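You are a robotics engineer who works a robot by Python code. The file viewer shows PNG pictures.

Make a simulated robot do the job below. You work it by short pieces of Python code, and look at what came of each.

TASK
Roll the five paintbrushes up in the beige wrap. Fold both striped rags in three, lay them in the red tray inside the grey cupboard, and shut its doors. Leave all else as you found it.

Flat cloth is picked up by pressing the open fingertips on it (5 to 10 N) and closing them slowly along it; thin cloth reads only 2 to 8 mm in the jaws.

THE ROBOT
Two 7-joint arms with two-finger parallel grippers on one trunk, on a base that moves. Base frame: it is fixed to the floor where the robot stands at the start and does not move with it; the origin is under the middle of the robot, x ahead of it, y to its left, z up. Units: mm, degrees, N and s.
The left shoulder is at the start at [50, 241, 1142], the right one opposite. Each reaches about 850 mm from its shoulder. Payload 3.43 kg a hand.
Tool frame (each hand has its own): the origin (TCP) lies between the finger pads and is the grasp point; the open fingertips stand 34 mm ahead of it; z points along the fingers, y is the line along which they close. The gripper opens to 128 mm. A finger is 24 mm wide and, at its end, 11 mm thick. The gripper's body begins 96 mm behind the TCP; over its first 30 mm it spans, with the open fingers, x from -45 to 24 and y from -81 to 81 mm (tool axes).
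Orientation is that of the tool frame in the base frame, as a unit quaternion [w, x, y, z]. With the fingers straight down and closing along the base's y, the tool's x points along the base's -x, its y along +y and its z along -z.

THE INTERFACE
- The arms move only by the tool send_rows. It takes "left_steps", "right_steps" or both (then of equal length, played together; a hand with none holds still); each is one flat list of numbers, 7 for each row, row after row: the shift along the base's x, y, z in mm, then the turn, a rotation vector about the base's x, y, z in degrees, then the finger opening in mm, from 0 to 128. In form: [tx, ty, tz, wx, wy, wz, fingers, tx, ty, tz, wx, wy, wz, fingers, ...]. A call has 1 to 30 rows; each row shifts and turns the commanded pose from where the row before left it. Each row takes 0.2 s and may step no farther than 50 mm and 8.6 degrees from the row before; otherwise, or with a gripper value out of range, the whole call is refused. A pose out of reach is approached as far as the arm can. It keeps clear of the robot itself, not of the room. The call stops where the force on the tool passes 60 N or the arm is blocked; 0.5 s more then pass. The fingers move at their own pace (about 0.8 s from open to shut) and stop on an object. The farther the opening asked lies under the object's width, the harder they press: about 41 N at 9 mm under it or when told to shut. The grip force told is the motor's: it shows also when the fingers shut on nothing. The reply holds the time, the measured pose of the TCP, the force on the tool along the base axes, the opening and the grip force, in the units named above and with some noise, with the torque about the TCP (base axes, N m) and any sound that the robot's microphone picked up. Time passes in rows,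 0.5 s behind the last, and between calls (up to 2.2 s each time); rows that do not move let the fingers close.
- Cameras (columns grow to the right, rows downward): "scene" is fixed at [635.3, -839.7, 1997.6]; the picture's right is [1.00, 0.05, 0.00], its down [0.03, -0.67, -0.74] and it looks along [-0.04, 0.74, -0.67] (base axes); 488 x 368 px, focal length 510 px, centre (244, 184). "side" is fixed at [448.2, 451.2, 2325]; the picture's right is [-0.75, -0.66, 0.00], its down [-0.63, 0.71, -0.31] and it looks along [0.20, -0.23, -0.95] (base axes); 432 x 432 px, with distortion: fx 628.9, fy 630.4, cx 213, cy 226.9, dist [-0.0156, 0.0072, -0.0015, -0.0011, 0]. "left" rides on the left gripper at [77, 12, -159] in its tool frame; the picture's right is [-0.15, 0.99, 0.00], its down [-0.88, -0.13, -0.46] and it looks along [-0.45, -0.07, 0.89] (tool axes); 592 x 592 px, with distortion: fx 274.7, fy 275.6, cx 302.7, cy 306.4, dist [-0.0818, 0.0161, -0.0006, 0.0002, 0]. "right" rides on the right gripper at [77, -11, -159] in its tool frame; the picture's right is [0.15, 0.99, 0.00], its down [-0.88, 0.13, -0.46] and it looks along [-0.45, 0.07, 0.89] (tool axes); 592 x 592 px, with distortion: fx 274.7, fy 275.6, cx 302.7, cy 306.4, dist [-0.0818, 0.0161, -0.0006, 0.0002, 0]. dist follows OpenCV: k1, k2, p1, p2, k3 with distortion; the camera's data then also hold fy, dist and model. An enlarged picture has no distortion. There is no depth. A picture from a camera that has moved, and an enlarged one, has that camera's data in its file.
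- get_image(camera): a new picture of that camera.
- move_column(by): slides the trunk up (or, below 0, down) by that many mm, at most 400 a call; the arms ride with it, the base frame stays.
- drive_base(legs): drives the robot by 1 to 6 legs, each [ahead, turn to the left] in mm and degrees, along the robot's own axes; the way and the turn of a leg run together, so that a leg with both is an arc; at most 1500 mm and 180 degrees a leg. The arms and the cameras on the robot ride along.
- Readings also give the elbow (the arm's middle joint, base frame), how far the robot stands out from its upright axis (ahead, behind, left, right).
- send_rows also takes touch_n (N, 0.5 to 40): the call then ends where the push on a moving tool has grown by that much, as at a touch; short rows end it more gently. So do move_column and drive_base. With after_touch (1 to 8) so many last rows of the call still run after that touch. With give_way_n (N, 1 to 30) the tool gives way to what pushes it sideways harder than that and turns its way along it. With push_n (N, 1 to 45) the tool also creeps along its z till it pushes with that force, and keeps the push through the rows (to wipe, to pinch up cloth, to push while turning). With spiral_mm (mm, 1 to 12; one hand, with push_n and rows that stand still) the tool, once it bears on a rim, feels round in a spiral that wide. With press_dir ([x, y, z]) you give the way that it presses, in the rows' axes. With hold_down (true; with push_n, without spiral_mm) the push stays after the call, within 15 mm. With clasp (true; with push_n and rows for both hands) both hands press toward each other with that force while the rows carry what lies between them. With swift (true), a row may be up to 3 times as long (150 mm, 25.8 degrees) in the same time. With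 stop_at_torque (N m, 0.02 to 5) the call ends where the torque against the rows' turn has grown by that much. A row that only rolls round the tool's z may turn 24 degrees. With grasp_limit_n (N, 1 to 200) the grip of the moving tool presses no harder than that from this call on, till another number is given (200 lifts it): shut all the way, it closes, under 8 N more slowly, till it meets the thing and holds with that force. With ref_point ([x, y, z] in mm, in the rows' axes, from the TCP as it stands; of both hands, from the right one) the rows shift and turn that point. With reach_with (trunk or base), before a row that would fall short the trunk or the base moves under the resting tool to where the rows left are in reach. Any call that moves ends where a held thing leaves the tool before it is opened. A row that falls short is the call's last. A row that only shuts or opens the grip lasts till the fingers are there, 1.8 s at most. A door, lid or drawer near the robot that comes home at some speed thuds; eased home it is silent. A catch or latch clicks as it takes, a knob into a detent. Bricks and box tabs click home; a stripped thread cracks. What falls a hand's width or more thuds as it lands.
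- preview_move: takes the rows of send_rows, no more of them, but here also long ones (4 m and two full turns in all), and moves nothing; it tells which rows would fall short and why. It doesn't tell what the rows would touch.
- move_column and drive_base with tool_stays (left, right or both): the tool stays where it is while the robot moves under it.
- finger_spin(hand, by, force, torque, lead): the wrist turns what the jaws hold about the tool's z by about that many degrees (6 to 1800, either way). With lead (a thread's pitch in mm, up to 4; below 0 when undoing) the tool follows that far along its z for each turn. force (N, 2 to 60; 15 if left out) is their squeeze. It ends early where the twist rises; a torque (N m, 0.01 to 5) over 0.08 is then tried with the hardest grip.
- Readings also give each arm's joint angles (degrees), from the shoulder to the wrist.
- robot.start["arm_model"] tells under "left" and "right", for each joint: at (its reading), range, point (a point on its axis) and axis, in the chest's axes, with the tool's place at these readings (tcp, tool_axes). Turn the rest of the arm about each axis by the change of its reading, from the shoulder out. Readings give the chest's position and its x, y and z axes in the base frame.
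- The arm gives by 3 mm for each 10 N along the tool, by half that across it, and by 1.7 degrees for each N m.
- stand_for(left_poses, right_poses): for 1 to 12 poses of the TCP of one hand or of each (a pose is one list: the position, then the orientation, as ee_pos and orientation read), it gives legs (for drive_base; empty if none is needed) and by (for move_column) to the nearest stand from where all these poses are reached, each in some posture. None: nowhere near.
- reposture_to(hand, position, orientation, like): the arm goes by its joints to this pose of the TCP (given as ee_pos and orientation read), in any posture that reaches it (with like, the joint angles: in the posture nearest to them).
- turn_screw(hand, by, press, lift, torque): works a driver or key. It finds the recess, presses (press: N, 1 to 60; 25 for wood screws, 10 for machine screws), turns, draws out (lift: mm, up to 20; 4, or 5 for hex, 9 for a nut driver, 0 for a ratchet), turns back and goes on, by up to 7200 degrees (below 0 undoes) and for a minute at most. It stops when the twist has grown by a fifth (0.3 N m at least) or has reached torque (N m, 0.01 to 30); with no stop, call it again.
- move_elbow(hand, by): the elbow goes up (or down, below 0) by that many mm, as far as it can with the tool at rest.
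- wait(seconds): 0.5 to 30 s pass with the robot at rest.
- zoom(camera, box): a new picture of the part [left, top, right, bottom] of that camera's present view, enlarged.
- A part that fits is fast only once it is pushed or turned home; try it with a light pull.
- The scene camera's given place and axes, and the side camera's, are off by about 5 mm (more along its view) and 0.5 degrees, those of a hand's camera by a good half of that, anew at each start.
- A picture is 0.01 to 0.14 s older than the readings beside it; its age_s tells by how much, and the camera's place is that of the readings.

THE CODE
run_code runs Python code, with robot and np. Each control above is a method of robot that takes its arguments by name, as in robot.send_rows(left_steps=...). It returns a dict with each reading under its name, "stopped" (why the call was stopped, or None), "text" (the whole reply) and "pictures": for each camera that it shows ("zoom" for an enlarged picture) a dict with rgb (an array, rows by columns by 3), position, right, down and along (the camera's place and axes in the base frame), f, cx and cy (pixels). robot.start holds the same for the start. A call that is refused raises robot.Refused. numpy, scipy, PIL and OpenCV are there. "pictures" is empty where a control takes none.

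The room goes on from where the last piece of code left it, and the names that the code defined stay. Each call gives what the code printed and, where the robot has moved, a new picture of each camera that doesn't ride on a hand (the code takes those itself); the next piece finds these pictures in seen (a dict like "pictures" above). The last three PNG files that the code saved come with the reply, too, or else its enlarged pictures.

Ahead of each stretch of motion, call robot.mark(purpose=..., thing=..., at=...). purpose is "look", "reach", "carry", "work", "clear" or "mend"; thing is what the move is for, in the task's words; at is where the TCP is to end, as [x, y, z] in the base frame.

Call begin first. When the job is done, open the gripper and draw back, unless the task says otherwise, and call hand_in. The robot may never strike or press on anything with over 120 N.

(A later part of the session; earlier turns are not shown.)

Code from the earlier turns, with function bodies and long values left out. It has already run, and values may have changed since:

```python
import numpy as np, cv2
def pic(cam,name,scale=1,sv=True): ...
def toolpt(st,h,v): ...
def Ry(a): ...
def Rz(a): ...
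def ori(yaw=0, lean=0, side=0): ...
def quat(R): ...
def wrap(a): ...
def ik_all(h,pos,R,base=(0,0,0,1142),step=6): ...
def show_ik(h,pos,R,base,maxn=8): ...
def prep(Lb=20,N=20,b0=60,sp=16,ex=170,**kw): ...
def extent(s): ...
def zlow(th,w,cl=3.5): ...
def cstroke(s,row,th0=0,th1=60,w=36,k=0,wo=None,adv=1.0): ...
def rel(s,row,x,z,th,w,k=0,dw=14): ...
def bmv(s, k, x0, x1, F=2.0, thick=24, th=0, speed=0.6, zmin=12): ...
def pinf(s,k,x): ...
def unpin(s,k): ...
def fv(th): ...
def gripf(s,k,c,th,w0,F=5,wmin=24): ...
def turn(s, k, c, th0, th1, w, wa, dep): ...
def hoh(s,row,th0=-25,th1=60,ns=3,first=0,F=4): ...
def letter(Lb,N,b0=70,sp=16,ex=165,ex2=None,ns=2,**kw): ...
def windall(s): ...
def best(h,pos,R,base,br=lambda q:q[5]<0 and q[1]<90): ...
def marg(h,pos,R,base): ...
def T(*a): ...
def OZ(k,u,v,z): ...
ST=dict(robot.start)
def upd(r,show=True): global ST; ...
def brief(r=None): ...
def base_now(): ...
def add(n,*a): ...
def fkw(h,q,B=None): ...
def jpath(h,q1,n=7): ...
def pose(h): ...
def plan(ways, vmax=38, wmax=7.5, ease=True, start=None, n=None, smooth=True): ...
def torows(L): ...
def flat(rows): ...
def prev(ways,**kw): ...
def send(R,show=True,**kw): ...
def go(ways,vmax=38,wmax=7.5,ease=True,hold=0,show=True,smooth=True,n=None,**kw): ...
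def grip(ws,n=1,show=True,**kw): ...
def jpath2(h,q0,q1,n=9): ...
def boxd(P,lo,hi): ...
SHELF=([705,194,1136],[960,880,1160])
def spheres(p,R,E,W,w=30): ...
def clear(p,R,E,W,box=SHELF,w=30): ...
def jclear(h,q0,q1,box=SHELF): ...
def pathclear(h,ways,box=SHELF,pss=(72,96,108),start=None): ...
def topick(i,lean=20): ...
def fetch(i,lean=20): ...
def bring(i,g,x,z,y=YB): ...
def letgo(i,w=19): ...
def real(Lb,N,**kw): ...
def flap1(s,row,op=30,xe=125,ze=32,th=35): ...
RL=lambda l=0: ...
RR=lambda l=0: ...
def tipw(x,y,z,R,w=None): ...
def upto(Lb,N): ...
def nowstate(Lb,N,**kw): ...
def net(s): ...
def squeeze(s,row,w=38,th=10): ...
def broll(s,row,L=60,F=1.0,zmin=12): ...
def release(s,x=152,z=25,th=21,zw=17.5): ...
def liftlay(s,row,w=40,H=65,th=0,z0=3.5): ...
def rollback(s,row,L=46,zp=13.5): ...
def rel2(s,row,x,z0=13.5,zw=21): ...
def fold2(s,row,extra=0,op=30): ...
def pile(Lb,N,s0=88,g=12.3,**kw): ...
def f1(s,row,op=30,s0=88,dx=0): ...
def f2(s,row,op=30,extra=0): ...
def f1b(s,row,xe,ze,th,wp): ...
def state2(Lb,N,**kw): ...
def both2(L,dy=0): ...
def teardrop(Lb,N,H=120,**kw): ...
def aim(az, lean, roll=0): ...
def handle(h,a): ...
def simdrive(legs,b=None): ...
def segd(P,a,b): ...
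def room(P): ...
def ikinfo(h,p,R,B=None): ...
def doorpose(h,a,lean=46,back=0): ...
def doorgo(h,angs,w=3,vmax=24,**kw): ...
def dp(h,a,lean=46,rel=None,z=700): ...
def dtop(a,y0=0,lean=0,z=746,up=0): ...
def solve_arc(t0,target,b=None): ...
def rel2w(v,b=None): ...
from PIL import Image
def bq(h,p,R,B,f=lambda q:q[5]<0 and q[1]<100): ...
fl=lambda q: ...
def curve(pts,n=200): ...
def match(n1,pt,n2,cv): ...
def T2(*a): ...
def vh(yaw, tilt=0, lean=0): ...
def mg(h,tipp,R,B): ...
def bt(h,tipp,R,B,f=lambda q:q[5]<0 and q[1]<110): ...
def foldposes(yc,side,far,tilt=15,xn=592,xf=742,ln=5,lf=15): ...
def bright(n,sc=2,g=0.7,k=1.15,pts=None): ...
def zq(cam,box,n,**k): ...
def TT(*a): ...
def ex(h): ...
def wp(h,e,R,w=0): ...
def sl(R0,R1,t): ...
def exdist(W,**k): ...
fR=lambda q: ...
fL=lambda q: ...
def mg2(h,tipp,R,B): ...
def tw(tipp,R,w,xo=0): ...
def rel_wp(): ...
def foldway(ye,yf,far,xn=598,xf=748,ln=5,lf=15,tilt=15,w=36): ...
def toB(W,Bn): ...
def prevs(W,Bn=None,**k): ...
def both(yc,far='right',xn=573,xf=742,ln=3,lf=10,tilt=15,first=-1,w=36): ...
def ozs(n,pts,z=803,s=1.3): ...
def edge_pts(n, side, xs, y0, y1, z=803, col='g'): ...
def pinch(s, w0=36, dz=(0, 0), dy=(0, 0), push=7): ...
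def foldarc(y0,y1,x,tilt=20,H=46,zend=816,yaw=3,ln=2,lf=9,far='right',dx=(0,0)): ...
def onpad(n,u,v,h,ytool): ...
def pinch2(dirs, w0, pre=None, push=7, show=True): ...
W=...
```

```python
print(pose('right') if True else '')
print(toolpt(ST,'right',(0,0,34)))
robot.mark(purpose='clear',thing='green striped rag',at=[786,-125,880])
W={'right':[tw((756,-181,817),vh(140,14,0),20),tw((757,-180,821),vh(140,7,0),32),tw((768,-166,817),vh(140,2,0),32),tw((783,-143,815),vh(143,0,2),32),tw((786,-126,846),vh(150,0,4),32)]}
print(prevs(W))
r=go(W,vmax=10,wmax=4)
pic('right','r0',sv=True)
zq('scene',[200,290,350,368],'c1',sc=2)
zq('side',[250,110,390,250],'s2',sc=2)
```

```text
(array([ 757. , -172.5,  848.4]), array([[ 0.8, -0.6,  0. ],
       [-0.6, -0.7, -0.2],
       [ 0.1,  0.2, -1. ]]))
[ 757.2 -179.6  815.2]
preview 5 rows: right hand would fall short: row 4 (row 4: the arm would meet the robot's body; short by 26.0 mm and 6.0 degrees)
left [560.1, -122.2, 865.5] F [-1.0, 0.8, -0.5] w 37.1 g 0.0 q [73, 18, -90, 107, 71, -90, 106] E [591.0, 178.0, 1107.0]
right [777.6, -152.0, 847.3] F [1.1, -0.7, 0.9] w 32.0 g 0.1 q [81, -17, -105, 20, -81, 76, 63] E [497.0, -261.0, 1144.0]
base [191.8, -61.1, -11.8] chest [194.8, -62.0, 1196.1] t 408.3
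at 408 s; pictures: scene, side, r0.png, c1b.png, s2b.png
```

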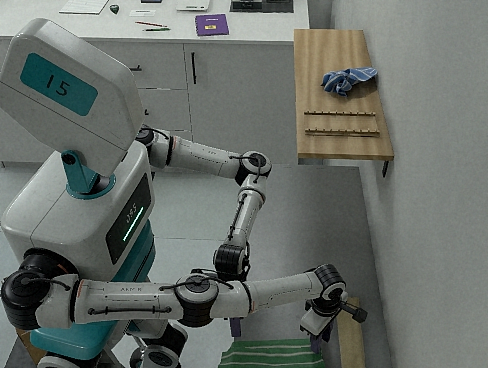

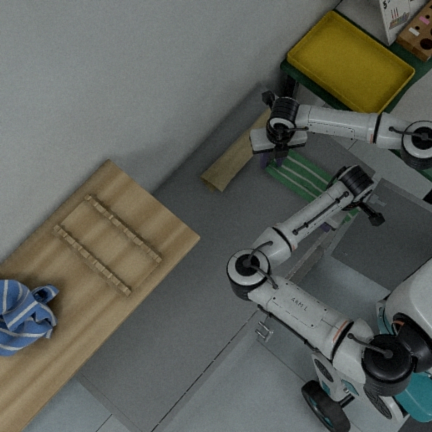

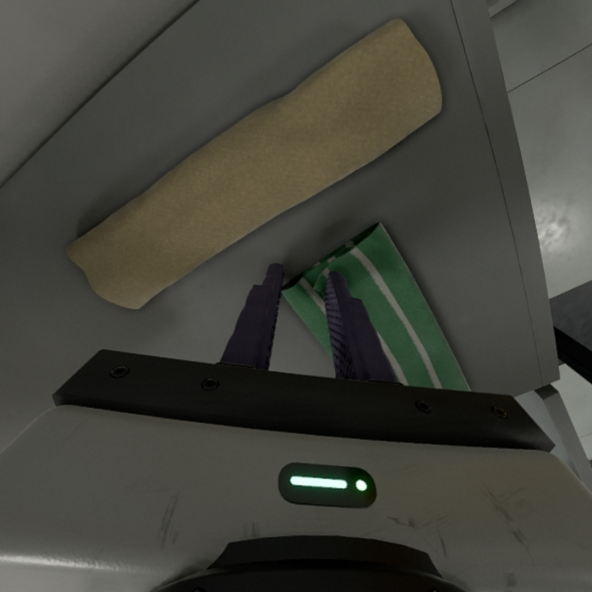

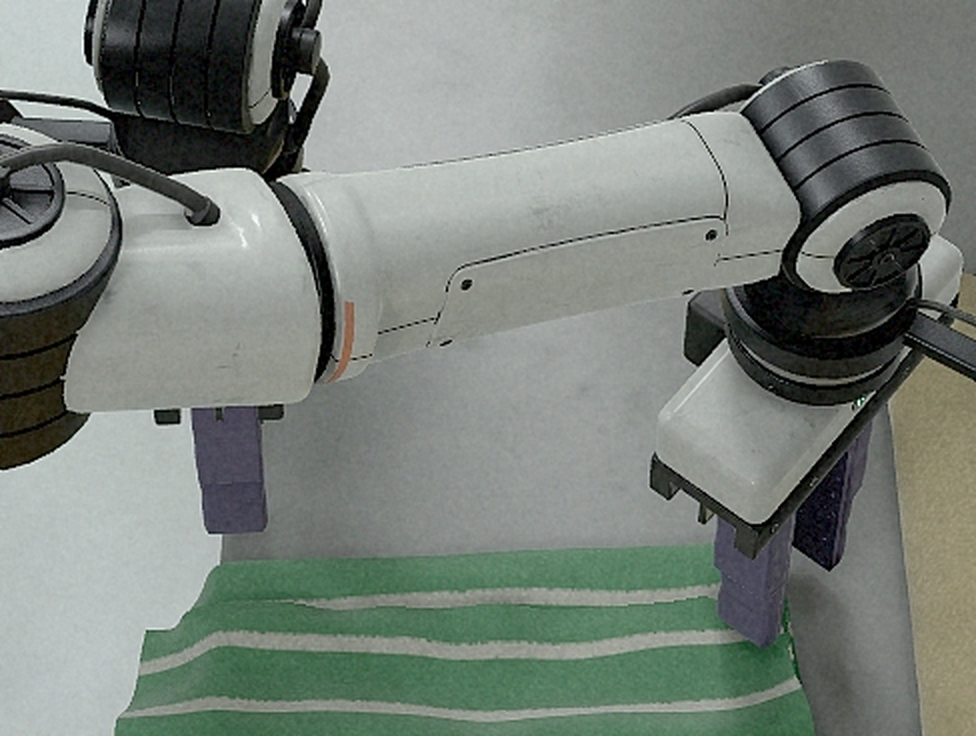

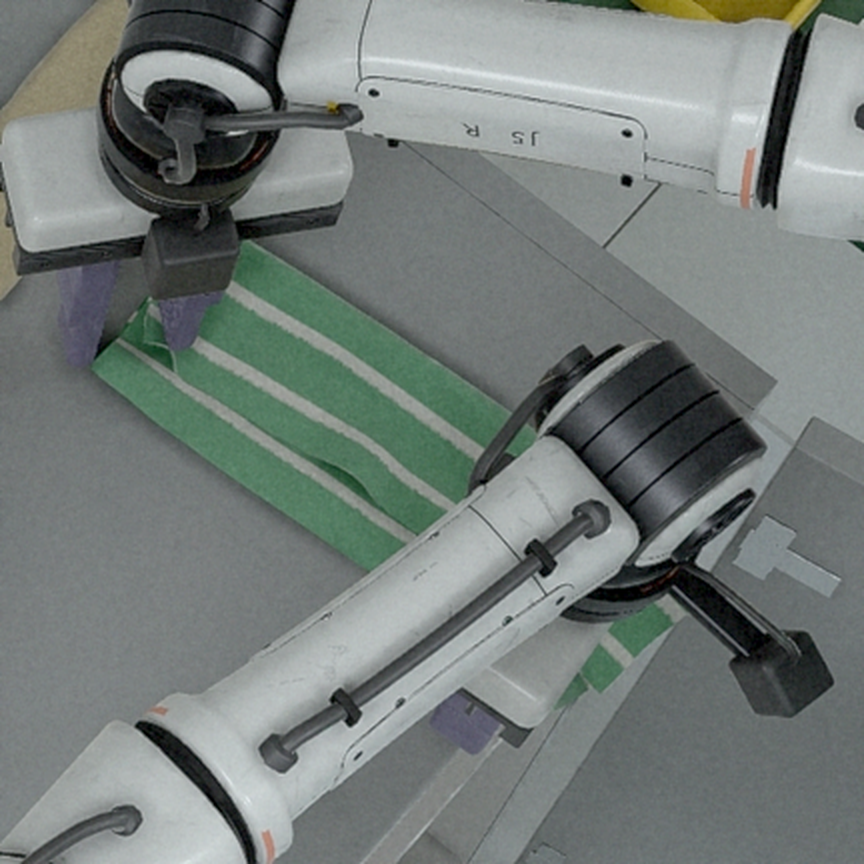

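```python
zq('right',[260,215,390,345],'r2',sc=1.5)
print(toolpt(ST,'right',(0,0,34)),toolpt(ST,'right',(0,16,34)),toolpt(ST,'right',(0,-16,34)))
for W in [{'right':[tw((786,-150,814),vh(143,0,6),26),tw((798,-146,816),vh(146,0,10),14),tw((800,-146,850),vh(150,0,14),10)]},
          {'right':[tw((786,-148,814),vh(143,-3,3),26),tw((796,-142,816),vh(146,-6,6),14),tw((796,-142,850),vh(150,-10,8),10)]}]:
    print(prevs(W))
```

```text
[ 778.5 -151.4  813.3] [ 768.6 -164.   812.8] [ 788.3 -138.8  813.8]
preview 4 rows: every row is in reach
preview 3 rows: every row is in reach
at 408 s; pictures: scene, side, r2b.png
```

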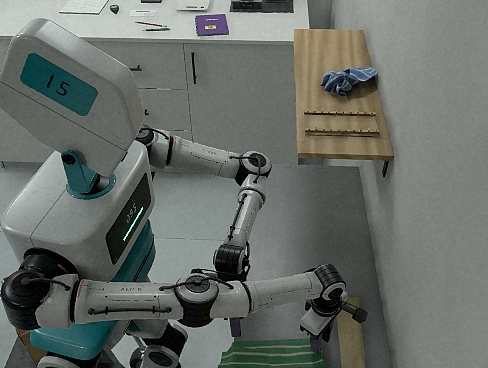

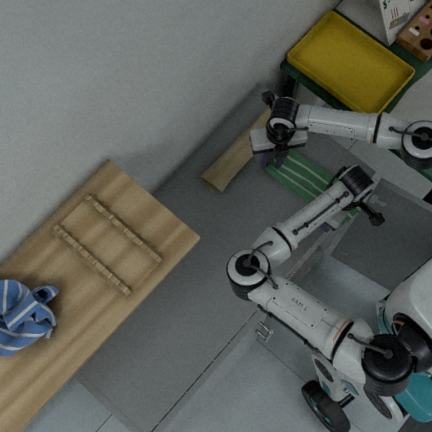

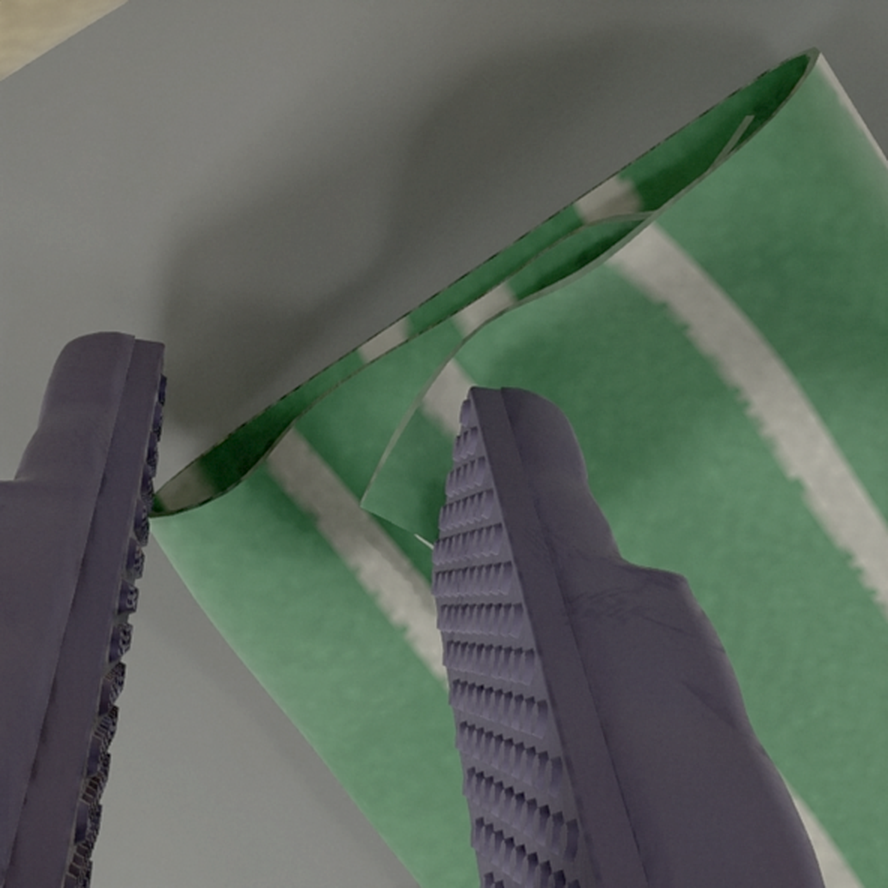

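```python
print('EX',globals().get('EX'))
zq('scene',[305,50,395,115],'c1',sc=2)
zq('side',[0,265,100,365],'s2',sc=2)
```

```text
EX {'left': array([-12.,   0.,  34.]), 'right': array([-12.,   0.,  32.])}
at 408 s; pictures: c1b.png, s2b.png
```

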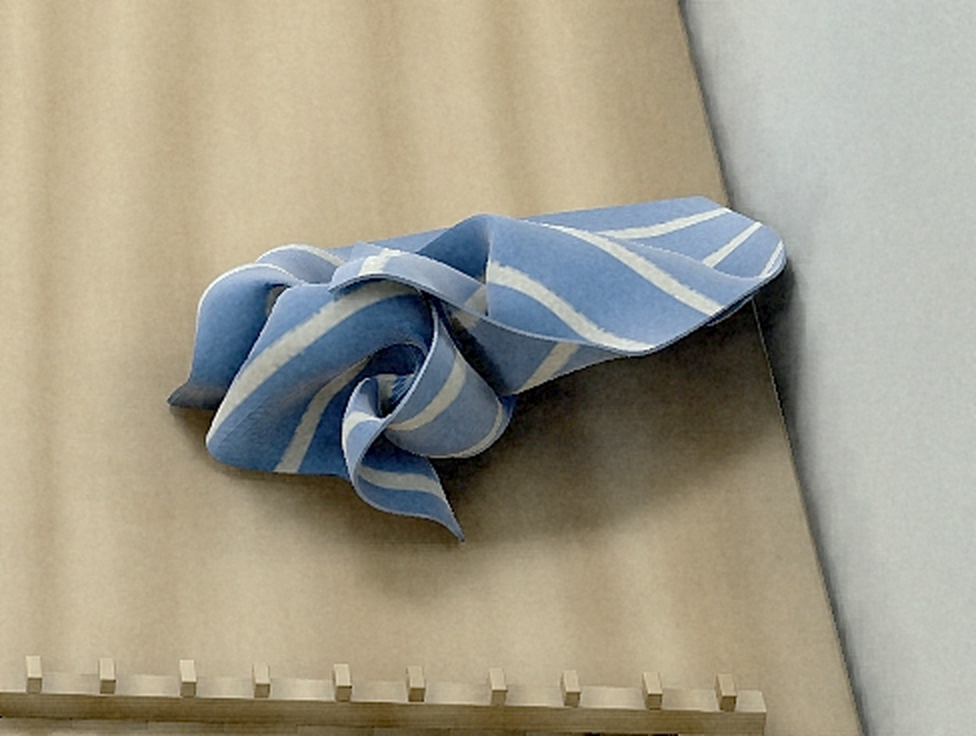

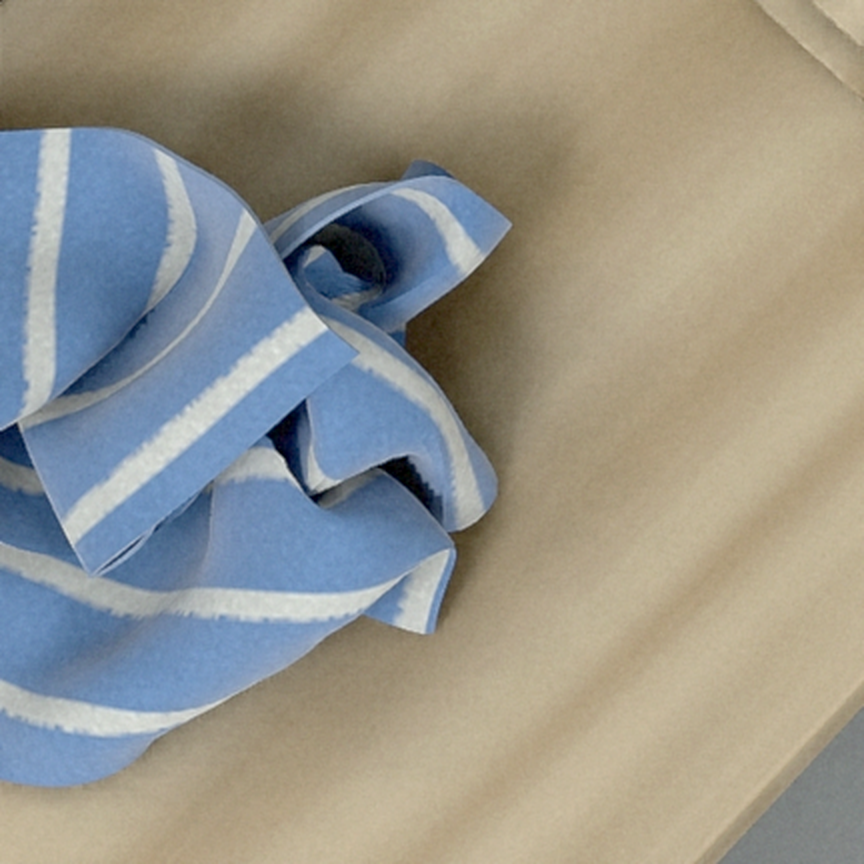

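```python
print(SHELF)
am=robot.start['arm_model']
for h in ['left','right']:
    print(h,[np.round(j['range']).tolist() for j in am[h]['joints']] if 'joints' in am[h] else am[h])
print(TT(('c1',330,290,2),('s2',358,353,2)))
print('c2',TT(('c1',462,540,2),('s2',415,162,2)),'c3',TT(('c1',168,405,2),('s2',435,632,2)))
for hd in [0,8,16,24,30]:
    for cz in [1196,1260]:
        B=(191.8,-61,hd,cz)
        print(hd,cz,[bq('left',(815,490,1215),aim(az,68,-90),B) for az in (25,38)])
print(ST['trunk travel left (down, up)'])
```

```text
([705, 194, 1136], [960, 880, 1160])
left {'at': [-10.49, 140.96, 35.25, 72.83, 137.63, -115.2, 15.67], 'range': [[-66.0, 170.0], [-23.0, 147.0], [-147.0, 147.0], [2.0, 144.0], [-164.0, 164.0], [-115.0, 115.0], [-172.0, 172.0]], 'point': [[50.0, 176.7, 0.0], [50.0, 241.1, 0.0], [63.2, 299.7, 71.0], [111.2, 427.4, 240.9], [192.5, 418.9, 295.1], [370.5, 369.4, 381.8], [370.4, 369.4, 326.8]], 'axis': [[0.0, -1.0, 0.0], [0.9833, 0.0, -0.1821], [-0.1414, -0.6298, -0.7637], [0.4738, 0.6343, -0.6109], [-0.8722, 0.2424, -0.4248], [-0.2682, -0.9634, 0.001], [0.0012, 0.0007, 1.0]], 'slides': [False, False, False, False, False, False, False], 'tcp': [370.2, 369.2, 145.8], 'tool_axes': [[-1.0, -0.0019, 0.0012], [-0.0019, 1.0, -0.0007], [-0.0012, -0.0007, -1.0]]}
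right {'at': [159.44, 1.39, -109.13, 57.17, -21.99, 115.12, -120.2], 'range': [[-66.0, 170.0], [-23.0, 147.0], [-147.0, 147.0], [2.0, 144.0], [-164.0, 164.0], [-115.0, 115.0], [-172.0, 172.0]], 'point': [[50.0, -176.8, 0.0], [50.0, -241.2, 0.0], [82.7, -243.4, 87.1], [165.1, -229.8, 288.3], [211.3, -165.5, 346.2], [304.1, -6.3, 433.7], [304.2, -6.1, 378.7]], 'axis': [[0.0, -1.0, 0.0], [0.9363, 0.0, -0.3512], [0.3511, -0.0243, 0.936], [-0.8818, 0.3276, 0.3393], [0.4549, 0.7805, 0.4288], [-0.8642, 0.5031, 0.0011], [0.0014, 0.0046, -1.0]], 'slides': [False, False, False, False, False, False, False], 'tcp': [304.4, -5.2, 197.7], 'tool_axes': [[-1.0, 0.0001, -0.0014], [0.0001, 1.0, 0.0046], [0.0014, 0.0046, -1.0]]}
(array([ 819.2,  493.5, 1215.5]), [0.0, 0.0])
c2 (array([ 859. ,  457.6, 1160.2]), [0.3, 0.3]) c3 (array([ 782.2,  526.5, 1157.9]), [0.2, 0.2])
0 1196 [(50, [81, 73, -58, 94, 41, -62, -43], [349, 472, 1189]), (43, [105, 68, -90, 93, 36, -71, -24], [371, 461, 1230])]
0 1260 [(47, [40, 57, -10, 97, 26, -67, -57], [368, 437, 1140]), (48, [102, 70, -97, 96, 30, -67, -14], [363, 465, 1282])]
8 1196 [(57, [102, 61, -87, 86, 45, -55, -36], [333, 467, 1231]), (48, [107, 54, -95, 84, 38, -67, -21], [362, 449, 1251])]
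8 1260 [(54, [67, 58, -49, 89, 31, -59, -44], [341, 459, 1202]), (49, [97, 56, -92, 87, 30, -65, -15], [360, 455, 1282])]
16 1196 [(62, [99, 47, -84, 77, 45, -52, -39], [329, 451, 1233]), (51, [103, 40, -91, 74, 38, -64, -24], [356, 430, 1251])]
16 1260 [(64, [90, 49, -82, 80, 37, -49, -33], [324, 456, 1263]), (53, [95, 42, -90, 77, 31, -62, -17], [354, 436, 1282])]
24 1196 [(55, [102, 33, -90, 65, 50, -46, -40], [322, 425, 1251]), (48, [101, 26, -89, 62, 39, -59, -27], [350, 401, 1251])]
24 1260 [(57, [91, 34, -83, 69, 39, -45, -36], [320, 432, 1266]), (50, [94, 27, -90, 65, 32, -57, -20], [348, 409, 1282])]
30 1196 [(44, [101, 21, -89, 55, 54, -43, -45], [321, 399, 1251]), (37, [100, 14, -88, 50, 41, -54, -31], [347, 371, 1251])]
30 1260 [(45, [94, 23, -89, 58, 44, -40, -37], [317, 407, 1282]), (38, [94, 16, -89, 55, 34, -53, -24], [344, 381, 1282])]
[-368.0, 33.0]
at 408 s; pictures: none, as the robot has not moved
```

```python
B=(191.8,-61,8,1196)
pos=lambda q:q[5]>0 and q[1]<110
neg=lambda q:q[5]<0 and q[1]<110
for name,tp,R in [('2nd az45',(540,30,1070),aim(45,120)),('2nd az70',(540,30,1070),aim(70,120)),('2nd az100',(540,30,1070),aim(100,120)),('2nd az20',(540,30,1070),aim(20,120)),('2nd az70 l90',(540,30,1070),aim(70,90)),
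   ('hang',(540,-100,1034),aim(90,42)),('mid',(668,-100,952),aim(90,40)),('end',(776,-100,830),aim(90,36)),('end60',(776,-100,830),aim(90,60)),
   ('farL',(765,135,802),vh(140,0,0)),('farL180',(755,135,802),vh(185,0,20)),('farR',(775,-95,802),vh(230,0,0))]:
    print(name,'\n  +',bt('right',tp,R,B,pos),'\n  -',bt('right',tp,R,B,neg))
print()
for name,tp,R in [('hold',(540,60,1330),aim(-30,62,-45)),('hold2',(540,60,1330),aim(0,50,-90)),('hang',(540,120,1034),aim(-97,62)),('end',(776,120,830),aim(-97,62)),('nearL',(573,115,802),vh(5,0,2)),('nearR',(573,-110,802),vh(5,0,2))]:
    print(name,'\n  +',bt('left',tp,R,B,pos),'\n  -',bt('left',tp,R,B,neg))
```

```text
2nd az45 
  + (19, [-33, -2, -29, 124, -44, 28, 31], [120, -295, 927]) 
  - (19, [-33, -2, -29, 124, 136, -28, -149], [120, -295, 927])
2nd az70 
  + (23, [-20, 2, -17, 121, -63, 47, 76], [187, -311, 898]) 
  - (23, [-20, 2, -17, 121, 117, -47, -104], [187, -311, 898])
2nd az100 
  + (41, [8, 22, -30, 103, -37, 60, 82], [348, -389, 910]) 
  - (31, [4, 13, -21, 103, 132, -66, -90], [324, -351, 895])
2nd az20 
  + (28, [-18, 6, -59, 116, 46, 45, -74], [192, -319, 898]) 
  - (28, [-18, 6, -59, 116, -134, -45, 106], [192, -319, 898])
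2nd az70 l90 
  + None 
  - None
hang 
  + (8, [70, 68, -59, 135, -74, 64, 162], [439, -554, 1160]) 
  - (8, [34, 36, -11, 135, 90, -103, -12], [458, -446, 997])
mid 
  + (36, [101, 56, -111, 107, -59, 46, 133], [495, -510, 1225]) 
  - (37, [53, 51, -49, 107, 95, -73, -37], [481, -496, 1082])
end 
  + (55, [73, 38, -89, 70, -67, 56, 117], [542, -433, 1121]) 
  - (55, [68, 38, -81, 70, 107, -59, -62], [537, -432, 1105])
end60 
  + (55, [58, 39, -76, 58, -42, 58, 86], [514, -442, 1066]) 
  - (46, [45, 34, -47, 58, 113, -68, -87], [494, -424, 1019])
farL 
  + None 
  - None
farL180 
  + (1, [72, -21, -89, 35, -125, 73, 65], [522, -125, 1110]) 
  - (1, [72, -21, -89, 35, 55, -73, -115], [522, -125, 1110])
farR 
  + (38, [81, 15, -99, 58, -91, 76, 2], [581, -312, 1146]) 
  - (9, [50, -2, -25, 58, 18, -105, 161], [519, -240, 1011])

hold 
  + (3, [102, 36, -28, 131, -90, 103, -169], [427, 393, 1267]) 
  - (13, [106, 41, -33, 131, 92, -97, 11], [406, 409, 1277])
hold2 
  + (3, [166, 33, -96, 117, -66, 82, 167], [253, 346, 1458]) 
  - (18, [148, 32, -76, 117, 105, -97, -8], [326, 351, 1430])
hang 
  + (38, [58, 66, -57, 105, -42, 76, 106], [295, 476, 1130]) 
  - (32, [43, 59, -36, 105, 129, -83, -67], [297, 460, 1084])
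end 
  + None 
  - None
nearL 
  + (34, [76, 35, -97, 110, -108, 79, -106], [439, 382, 1131]) 
  - (34, [76, 35, -97, 110, 72, -79, 74], [439, 382, 1131])
nearR 
  + (18, [67, -4, -89, 85, -115, 90, -95], [494, 182, 1075]) 
  - (18, [67, -4, -89, 85, 65, -90, 85], [494, 182, 1075])
at 408 s; pictures: none, as the robot has not moved
```

```python
def mg(x): return '--' if x is None else '%2d'%x[0]
for fw in [0,30]:
  for hd in [8,12,16,20]:
    for cz in [1196,1150]:
      B=(191.8+fw*np.cos(np.radians(hd)),-61+fw*np.sin(np.radians(hd)),hd,cz)
      o=[]
      o.append('grab '+mg(bq('left',(815,490,1215),aim(33,68,-90),B,neg)))
      o.append('Lhang '+mg(bt('left',(540,115,1034),aim(-80,60),B,neg)))
      o.append('Lend '+'/'.join(mg(bt('left',(770,130,830),aim(az,ln),B,neg)) for az,ln in [(-90,60),(-80,60),(-70,60),(-80,45)]))
      o.append('Rhang '+'/'.join(mg(bt('right',(540,-105,1034),aim(az,42),B,pos)) for az in (90,105)))
      o.append('Rend '+mg(bt('right',(776,-95,830),aim(95,38),B,pos)))
      x=bt('right',(748,125,802),vh(185,0,12),B,pos); o.append('farL '+mg(x)+(' q2 %d'%x[1][1] if x else ''))
      x=bt('right',(765,132,802),vh(140,0,0),B,pos); o.append('farLd '+mg(x)+(' q2 %d'%x[1][1] if x else ''))
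      o.append('farR '+mg(bt('right',(775,-95,802),vh(230,0,0),B,pos)))
      x=bt('right',(775,40,815),vh(143,0,0),B,pos); o.append('farRend '+mg(x)+(' q2 %d'%x[1][1] if x else ''))
      o.append('nearL '+mg(bt('left',(573,115,802),vh(5,0,2),B,neg)))
      x=bt('left',(573,-112,802),vh(5,0,2),B,neg);o.append('nearR '+mg(x)+(' q2 %d'%x[1][1] if x else ''))
      print(fw,hd,cz,' | '.join(o))
```

```text
0 8 1196 grab 51 | Lhang 22 | Lend --/30/50/46 | Rhang  8/18 | Rend 55 | farL -- | farLd -- | farR 38 | farRend  3 q2 -19 | nearL 34 | nearR 18 q2 -4
0 8 1150 grab 49 | Lhang 22 | Lend --/39/50/45 | Rhang 10/20 | Rend 53 | farL  2 q2 -20 | farLd -- | farR 38 | farRend  9 q2 -13 | nearL 31 | nearR 18 q2 -4
0 12 1196 grab 53 | Lhang 26 | Lend --/--/45/36 | Rhang  5/14 | Rend 56 | farL  9 q2 -14 | farLd -- | farR 41 | farRend 18 q2 -5 | nearL 38 | nearR 13 q2 -9
0 12 1150 grab 52 | Lhang 25 | Lend --/31/49/43 | Rhang  7/16 | Rend 54 | farL 11 q2 -12 | farLd -- | farR 38 | farRend 20 q2 -2 | nearL 35 | nearR 14 q2 -9
0 16 1196 grab 55 | Lhang 29 | Lend --/--/36/22 | Rhang  2/11 | Rend 57 | farL 17 q2 -6 | farLd -- | farR 41 | farRend 27 q2 5 | nearL 41 | nearR  9 q2 -14
0 16 1150 grab 54 | Lhang 29 | Lend --/--/44/33 | Rhang  4/13 | Rend 55 | farL 18 q2 -4 | farLd -- | farR 39 | farRend 29 q2 6 | nearL 39 | nearR  9 q2 -14
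0 20 1196 grab 56 | Lhang 33 | Lend --/--/21/-- | Rhang --/ 8 | Rend 58 | farL 24 q2 1 | farLd -- | farR 41 | farRend 35 q2 12 | nearL 41 | nearR  4 q2 -18
0 20 1150 grab 56 | Lhang 33 | Lend --/--/36/13 | Rhang  1/10 | Rend 54 | farL 25 q2 3 | farLd 13 q2 -10 | farR 39 | farRend 36 q2 13 | nearL 40 | nearR  4 q2 -18
30 8 1196 grab 48 | Lhang 16 | Lend 20/43/53/49 | Rhang  2/12 | Rend 58 | farL  6 q2 -16 | farLd -- | farR 41 | farRend 17 q2 -6 | nearL 27 | nearR 18 q2 -4
30 8 1150 grab 46 | Lhang 16 | Lend 31/43/52/48 | Rhang  4/14 | Rend 55 | farL  8 q2 -15 | farLd -- | farR 39 | farRend 18 q2 -4 | nearL 24 | nearR 18 q2 -4
30 12 1196 grab 51 | Lhang 19 | Lend --/39/51/47 | Rhang --/ 8 | Rend 57 | farL 14 q2 -9 | farLd -- | farR 41 | farRend 25 q2 3 | nearL 31 | nearR 14 q2 -9
30 12 1150 grab 50 | Lhang 19 | Lend 21/41/51/47 | Rhang  1/10 | Rend 53 | farL 15 q2 -7 | farLd -- | farR 39 | farRend 26 q2 4 | nearL 28 | nearR 14 q2 -9
30 16 1196 grab 53 | Lhang 22 | Lend --/28/47/42 | Rhang --/ 5 | Rend 56 | farL 21 q2 -2 | farLd 10 q2 -13 | farR 40 | farRend 33 q2 10 | nearL 35 | nearR  9 q2 -14
30 16 1150 grab 51 | Lhang 22 | Lend --/39/50/45 | Rhang --/ 7 | Rend 52 | farL 22 q2 0 | farLd 13 q2 -10 | farR 39 | farRend 34 q2 11 | nearL 32 | nearR  9 q2 -14
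30 20 1196 grab 54 | Lhang 26 | Lend --/--/41/33 | Rhang --/ 2 | Rend 56 | farL 28 q2 5 | farLd 20 q2 -2 | farR 40 | farRend 39 q2 17 | nearL 39 | nearR  4 q2 -18
30 20 1150 grab 53 | Lhang 26 | Lend --/28/44/37 | Rhang --/ 5 | Rend 52 | farL 29 q2 6 | farLd 22 q2 0 | farR 40 | farRend 37 q2 18 | nearL 36 | nearR  4 q2 -18
at 408 s; pictures: none, as the robot has not moved
```

```python
Bn=(191.8,-61.1,12.2,1196)
Wn={'left':[((545,70,960),aim(25,15,-10),30),((570,220,1150),aim(25,45,-50),28),((610,345,1275),aim(30,66,-85),26)],
    'right':[((745,70,905),aim(150,5,0),24),((630,-60,985),aim(100,50,0),20),((535,-135,1030),aim(72,100,0),18)]}
Wa=toB(Wn,Bn)
for h in Wa: print(h,[np.round(a[0]).tolist() for a in Wa[h]])
print(prevs(Wa))
Wb={'left':Wn['left']+[((718,428,1264),aim(33,68,-90),26)],'right':Wn['right']+[Wn['right'][-1]]}
print(prevs(Wb,Bn))
print(bq('right',(535,-135,1030),aim(72,100),Bn,pos),bq('left',(610,345,1275),aim(30,66,-85),Bn,neg))
print(room(simdrive([[0,24]])))
print(pathclear('left',Wa['left']))
```

```text
left [[568.0, -85.0, 960.0], [652.0, 42.0, 1150.0], [739.0, 140.0, 1275.0]]
right [[750.0, -166.0, 905.0], [593.0, -238.0, 985.0], [475.0, -268.0, 1030.0]]
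preview 21 rows: every row is in reach
preview 24 rows: every row is in reach
(10, [-22, -8, 29, 133, -77, 85, 110], [187, -274, 904]) (14, [115, 63, -77, 130, 55, -98, -11], [273, 476, 1267])
{'box': 478, 'cupboard': 363, 'leg': 423, 'left': 386, 'right': 319}
60.76478057070764
at 408 s; pictures: scene, side
```

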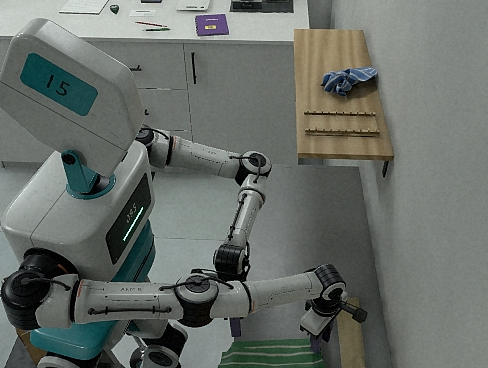

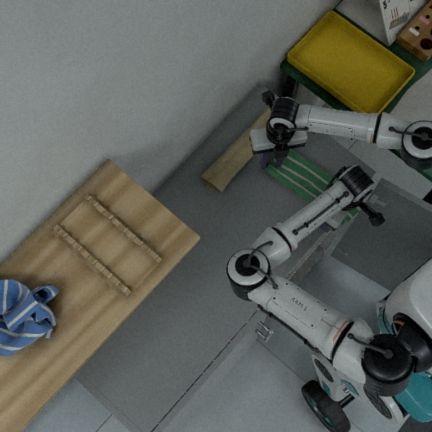

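```python
Wn['right']=[((755,75,905),aim(152,5,0),26),((650,-50,985),aim(100,50,0),20),((575,-125,1030),aim(68,100,0),18)]
Wa=toB(Wn,Bn)
t=prevs(Wa);print(t)
if 'every row' in t:
    robot.mark(purpose='reach',thing='blue striped rag',at=[718,428,1264])
    r=go(Wa,vmax=42,wmax=8)
    r=robot.drive_base(legs=[[0,24]]);upd(r)
    pic('left','bl0')
```

```text
preview 21 rows: every row is in reach
left [739.5, 139.7, 1275.6] F [-3.1, 0.6, 1.3] w 27.2 g 0.2 q [128, 64, -92, 130, 58, -94, -8] E [469.0, 401.0, 1292.0]
right [516.6, -275.6, 1030.6] F [2.0, -3.4, -1.0] w 19.4 g 0.1 q [-2, 80, -44, 131, 46, 35, 3] E [143.0, -607.0, 1127.0]
base [191.8, -61.0, -11.8] chest [194.8, -62.1, 1196.2] t 412.8
left [606.8, 346.5, 1275.4] F [-2.5, -1.7, 0.4] w 27.2 g 0.2 q [128, 64, -92, 130, 58, -94, -7] E [253.0, 473.0, 1292.0]
right [575.8, -123.8, 1030.6] F [2.6, -1.2, -2.3] w 19.4 g 0.1 q [-2, 80, -44, 131, 46, 35, 3] E [373.0, -580.0, 1128.0]
base [191.5, -62.1, 12.4] chest [194.7, -62.0, 1196.2] t 414.8
at 415 s; pictures: scene, side, bl0.png
```

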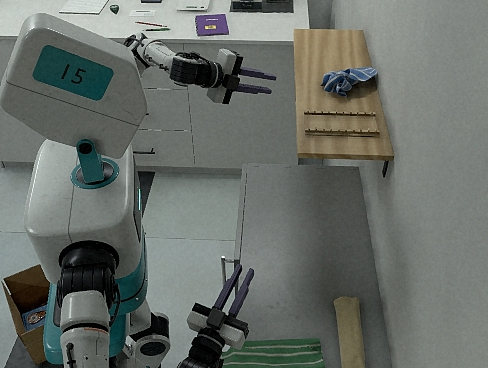

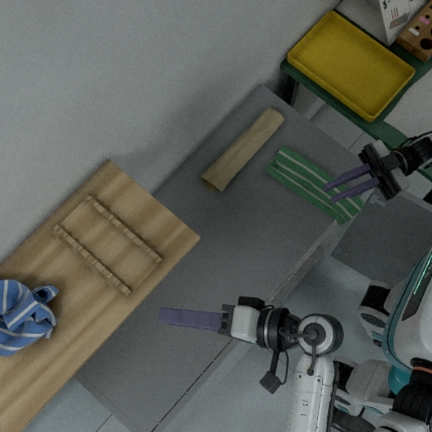

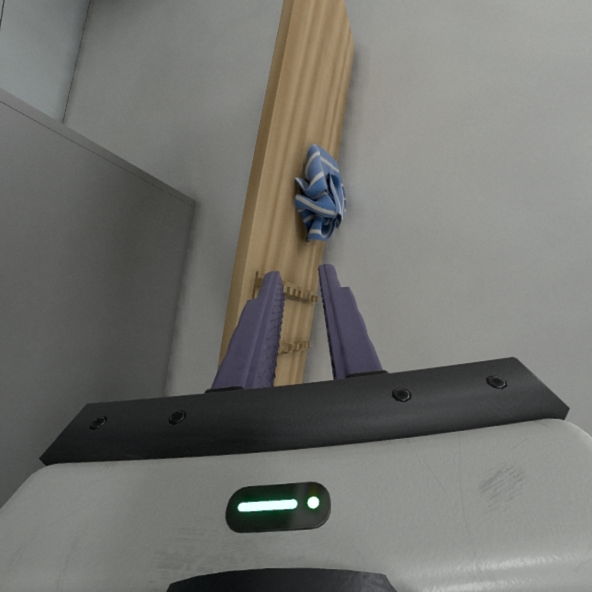

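```python
def zqr(cam,box,n,k=1,sc=2,g=0.8,pts=None):
    zq(cam,box,n,sc=sc,g=g,pts=pts)
    Image.open(n+'b.png').rotate(90*k,expand=True).save(n+'b.png')
CT=np.array([819.2,493.5,1215.5])
zqr('left',[265,135,375,245],'bl1',pts=[CT])
zq('side',[250,130,380,240],'s2',sc=2)
W={'left':[((665,392,1268),aim(32,68,-90),26),((730,437,1252),aim(33,70,-90),26)]}
t=prevs(W);print(t)
if 'every row' in t:
    r=go(W,vmax=40)
    zqr('left',[225,150,425,350],'bl2',pts=[CT])
```

```text
preview 6 rows: every row is in reach
left [729.7, 437.4, 1252.4] F [-2.0, 0.6, 0.2] w 27.2 g 0.1 q [117, 59, -99, 106, 42, -73, -18] E [290.9, 468.0, 1275.0]
right [575.8, -123.8, 1030.4] F [2.7, -1.8, -2.5] w 19.4 g 0.1 q [-2, 80, -44, 131, 46, 35, 3] E [373.0, -580.0, 1128.0]
base [191.5, -62.1, 12.5] chest [194.8, -62.2, 1196.3] t 416.2
at 416 s; pictures: scene, side, bl1b.png, s2b.png, bl2b.png
```

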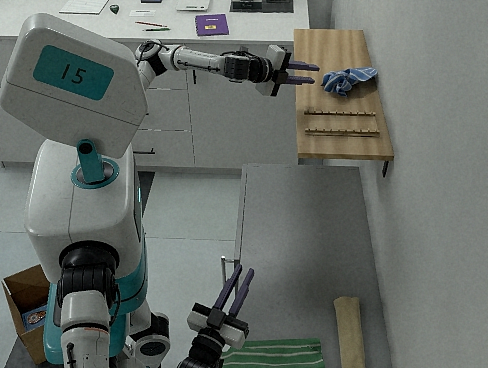

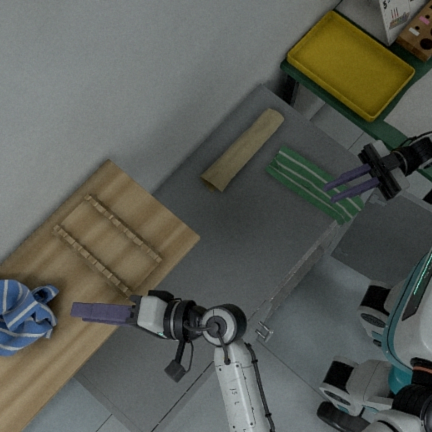

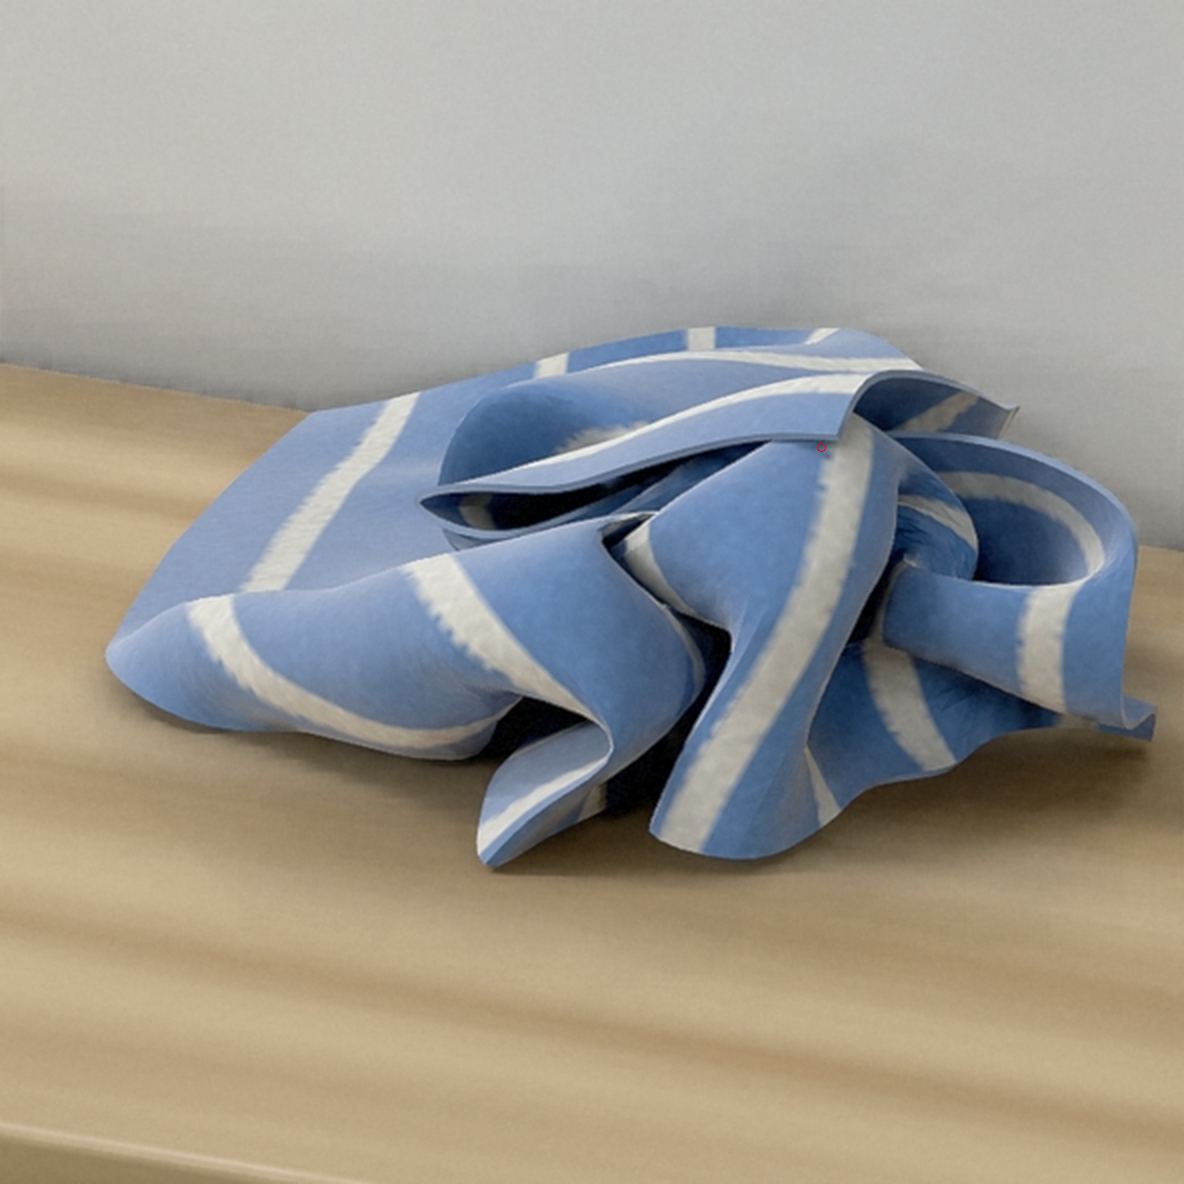

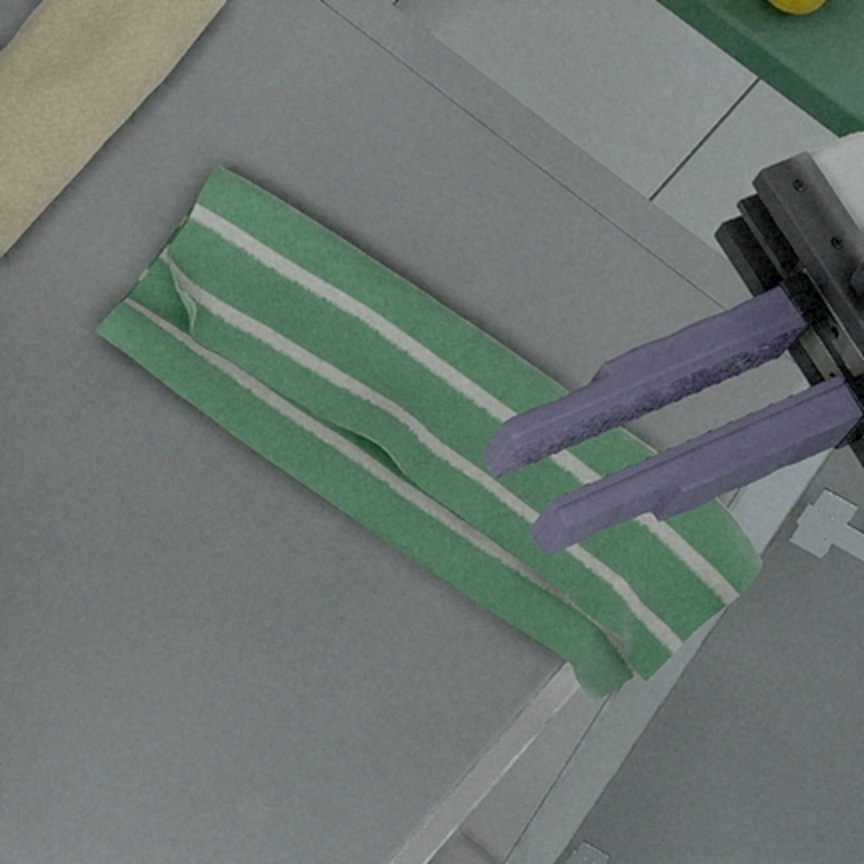

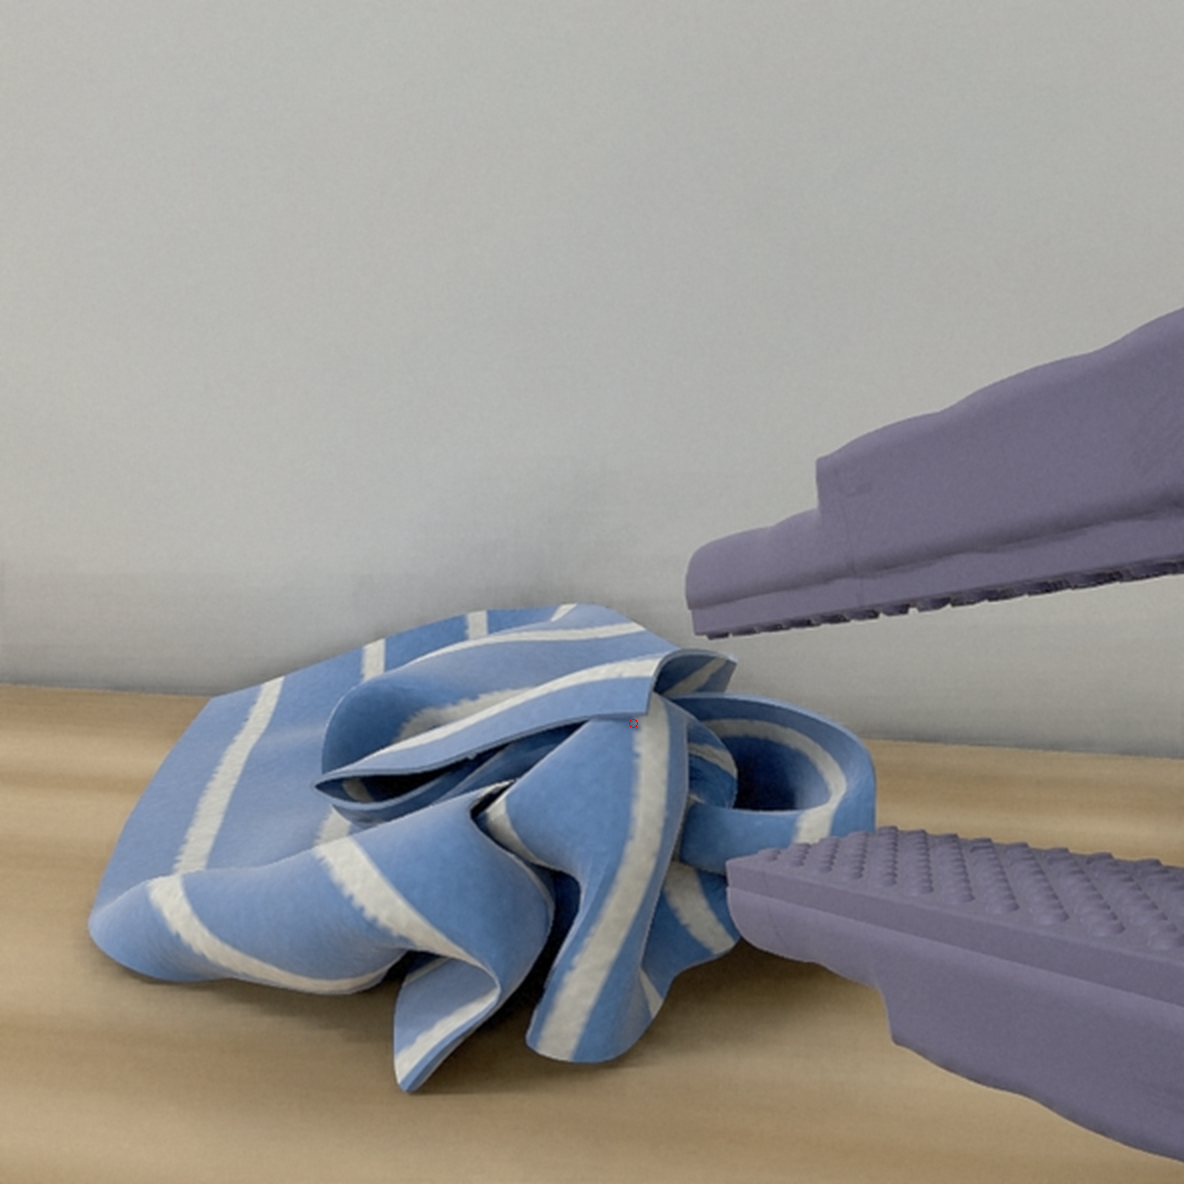

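```python
zq('side',[0,265,100,365],'s3',sc=2)
zq('scene',[315,55,375,100],'c3',sc=2)
zqr('left',[270,215,360,305],'bl3')
def un(n,u,v): return (n,1184-v,u,2)
print('corner',TT(un('bl1',838,437),un('bl2',647,711),('s3',358,353,2)))
print('stripe end',TT(un('bl1',865,380),un('bl2',664,656),('s3',318,318,2)))
print('left kink',TT(un('bl1',420,498),un('bl2',317,785),('s3',95,574,2)))
```

```text
corner (array([ 819.2,  491.9, 1217.5]), [0.8, 1.0, 1.7])
stripe end (array([ 828.6,  491.6, 1224. ]), [0.9, 1.8, 2.1])
left kink (array([ 835.1,  561.8, 1191.9]), [0.7, 1.0, 1.7])
at 416 s; pictures: s3b.png, c3b.png, bl3b.png
```

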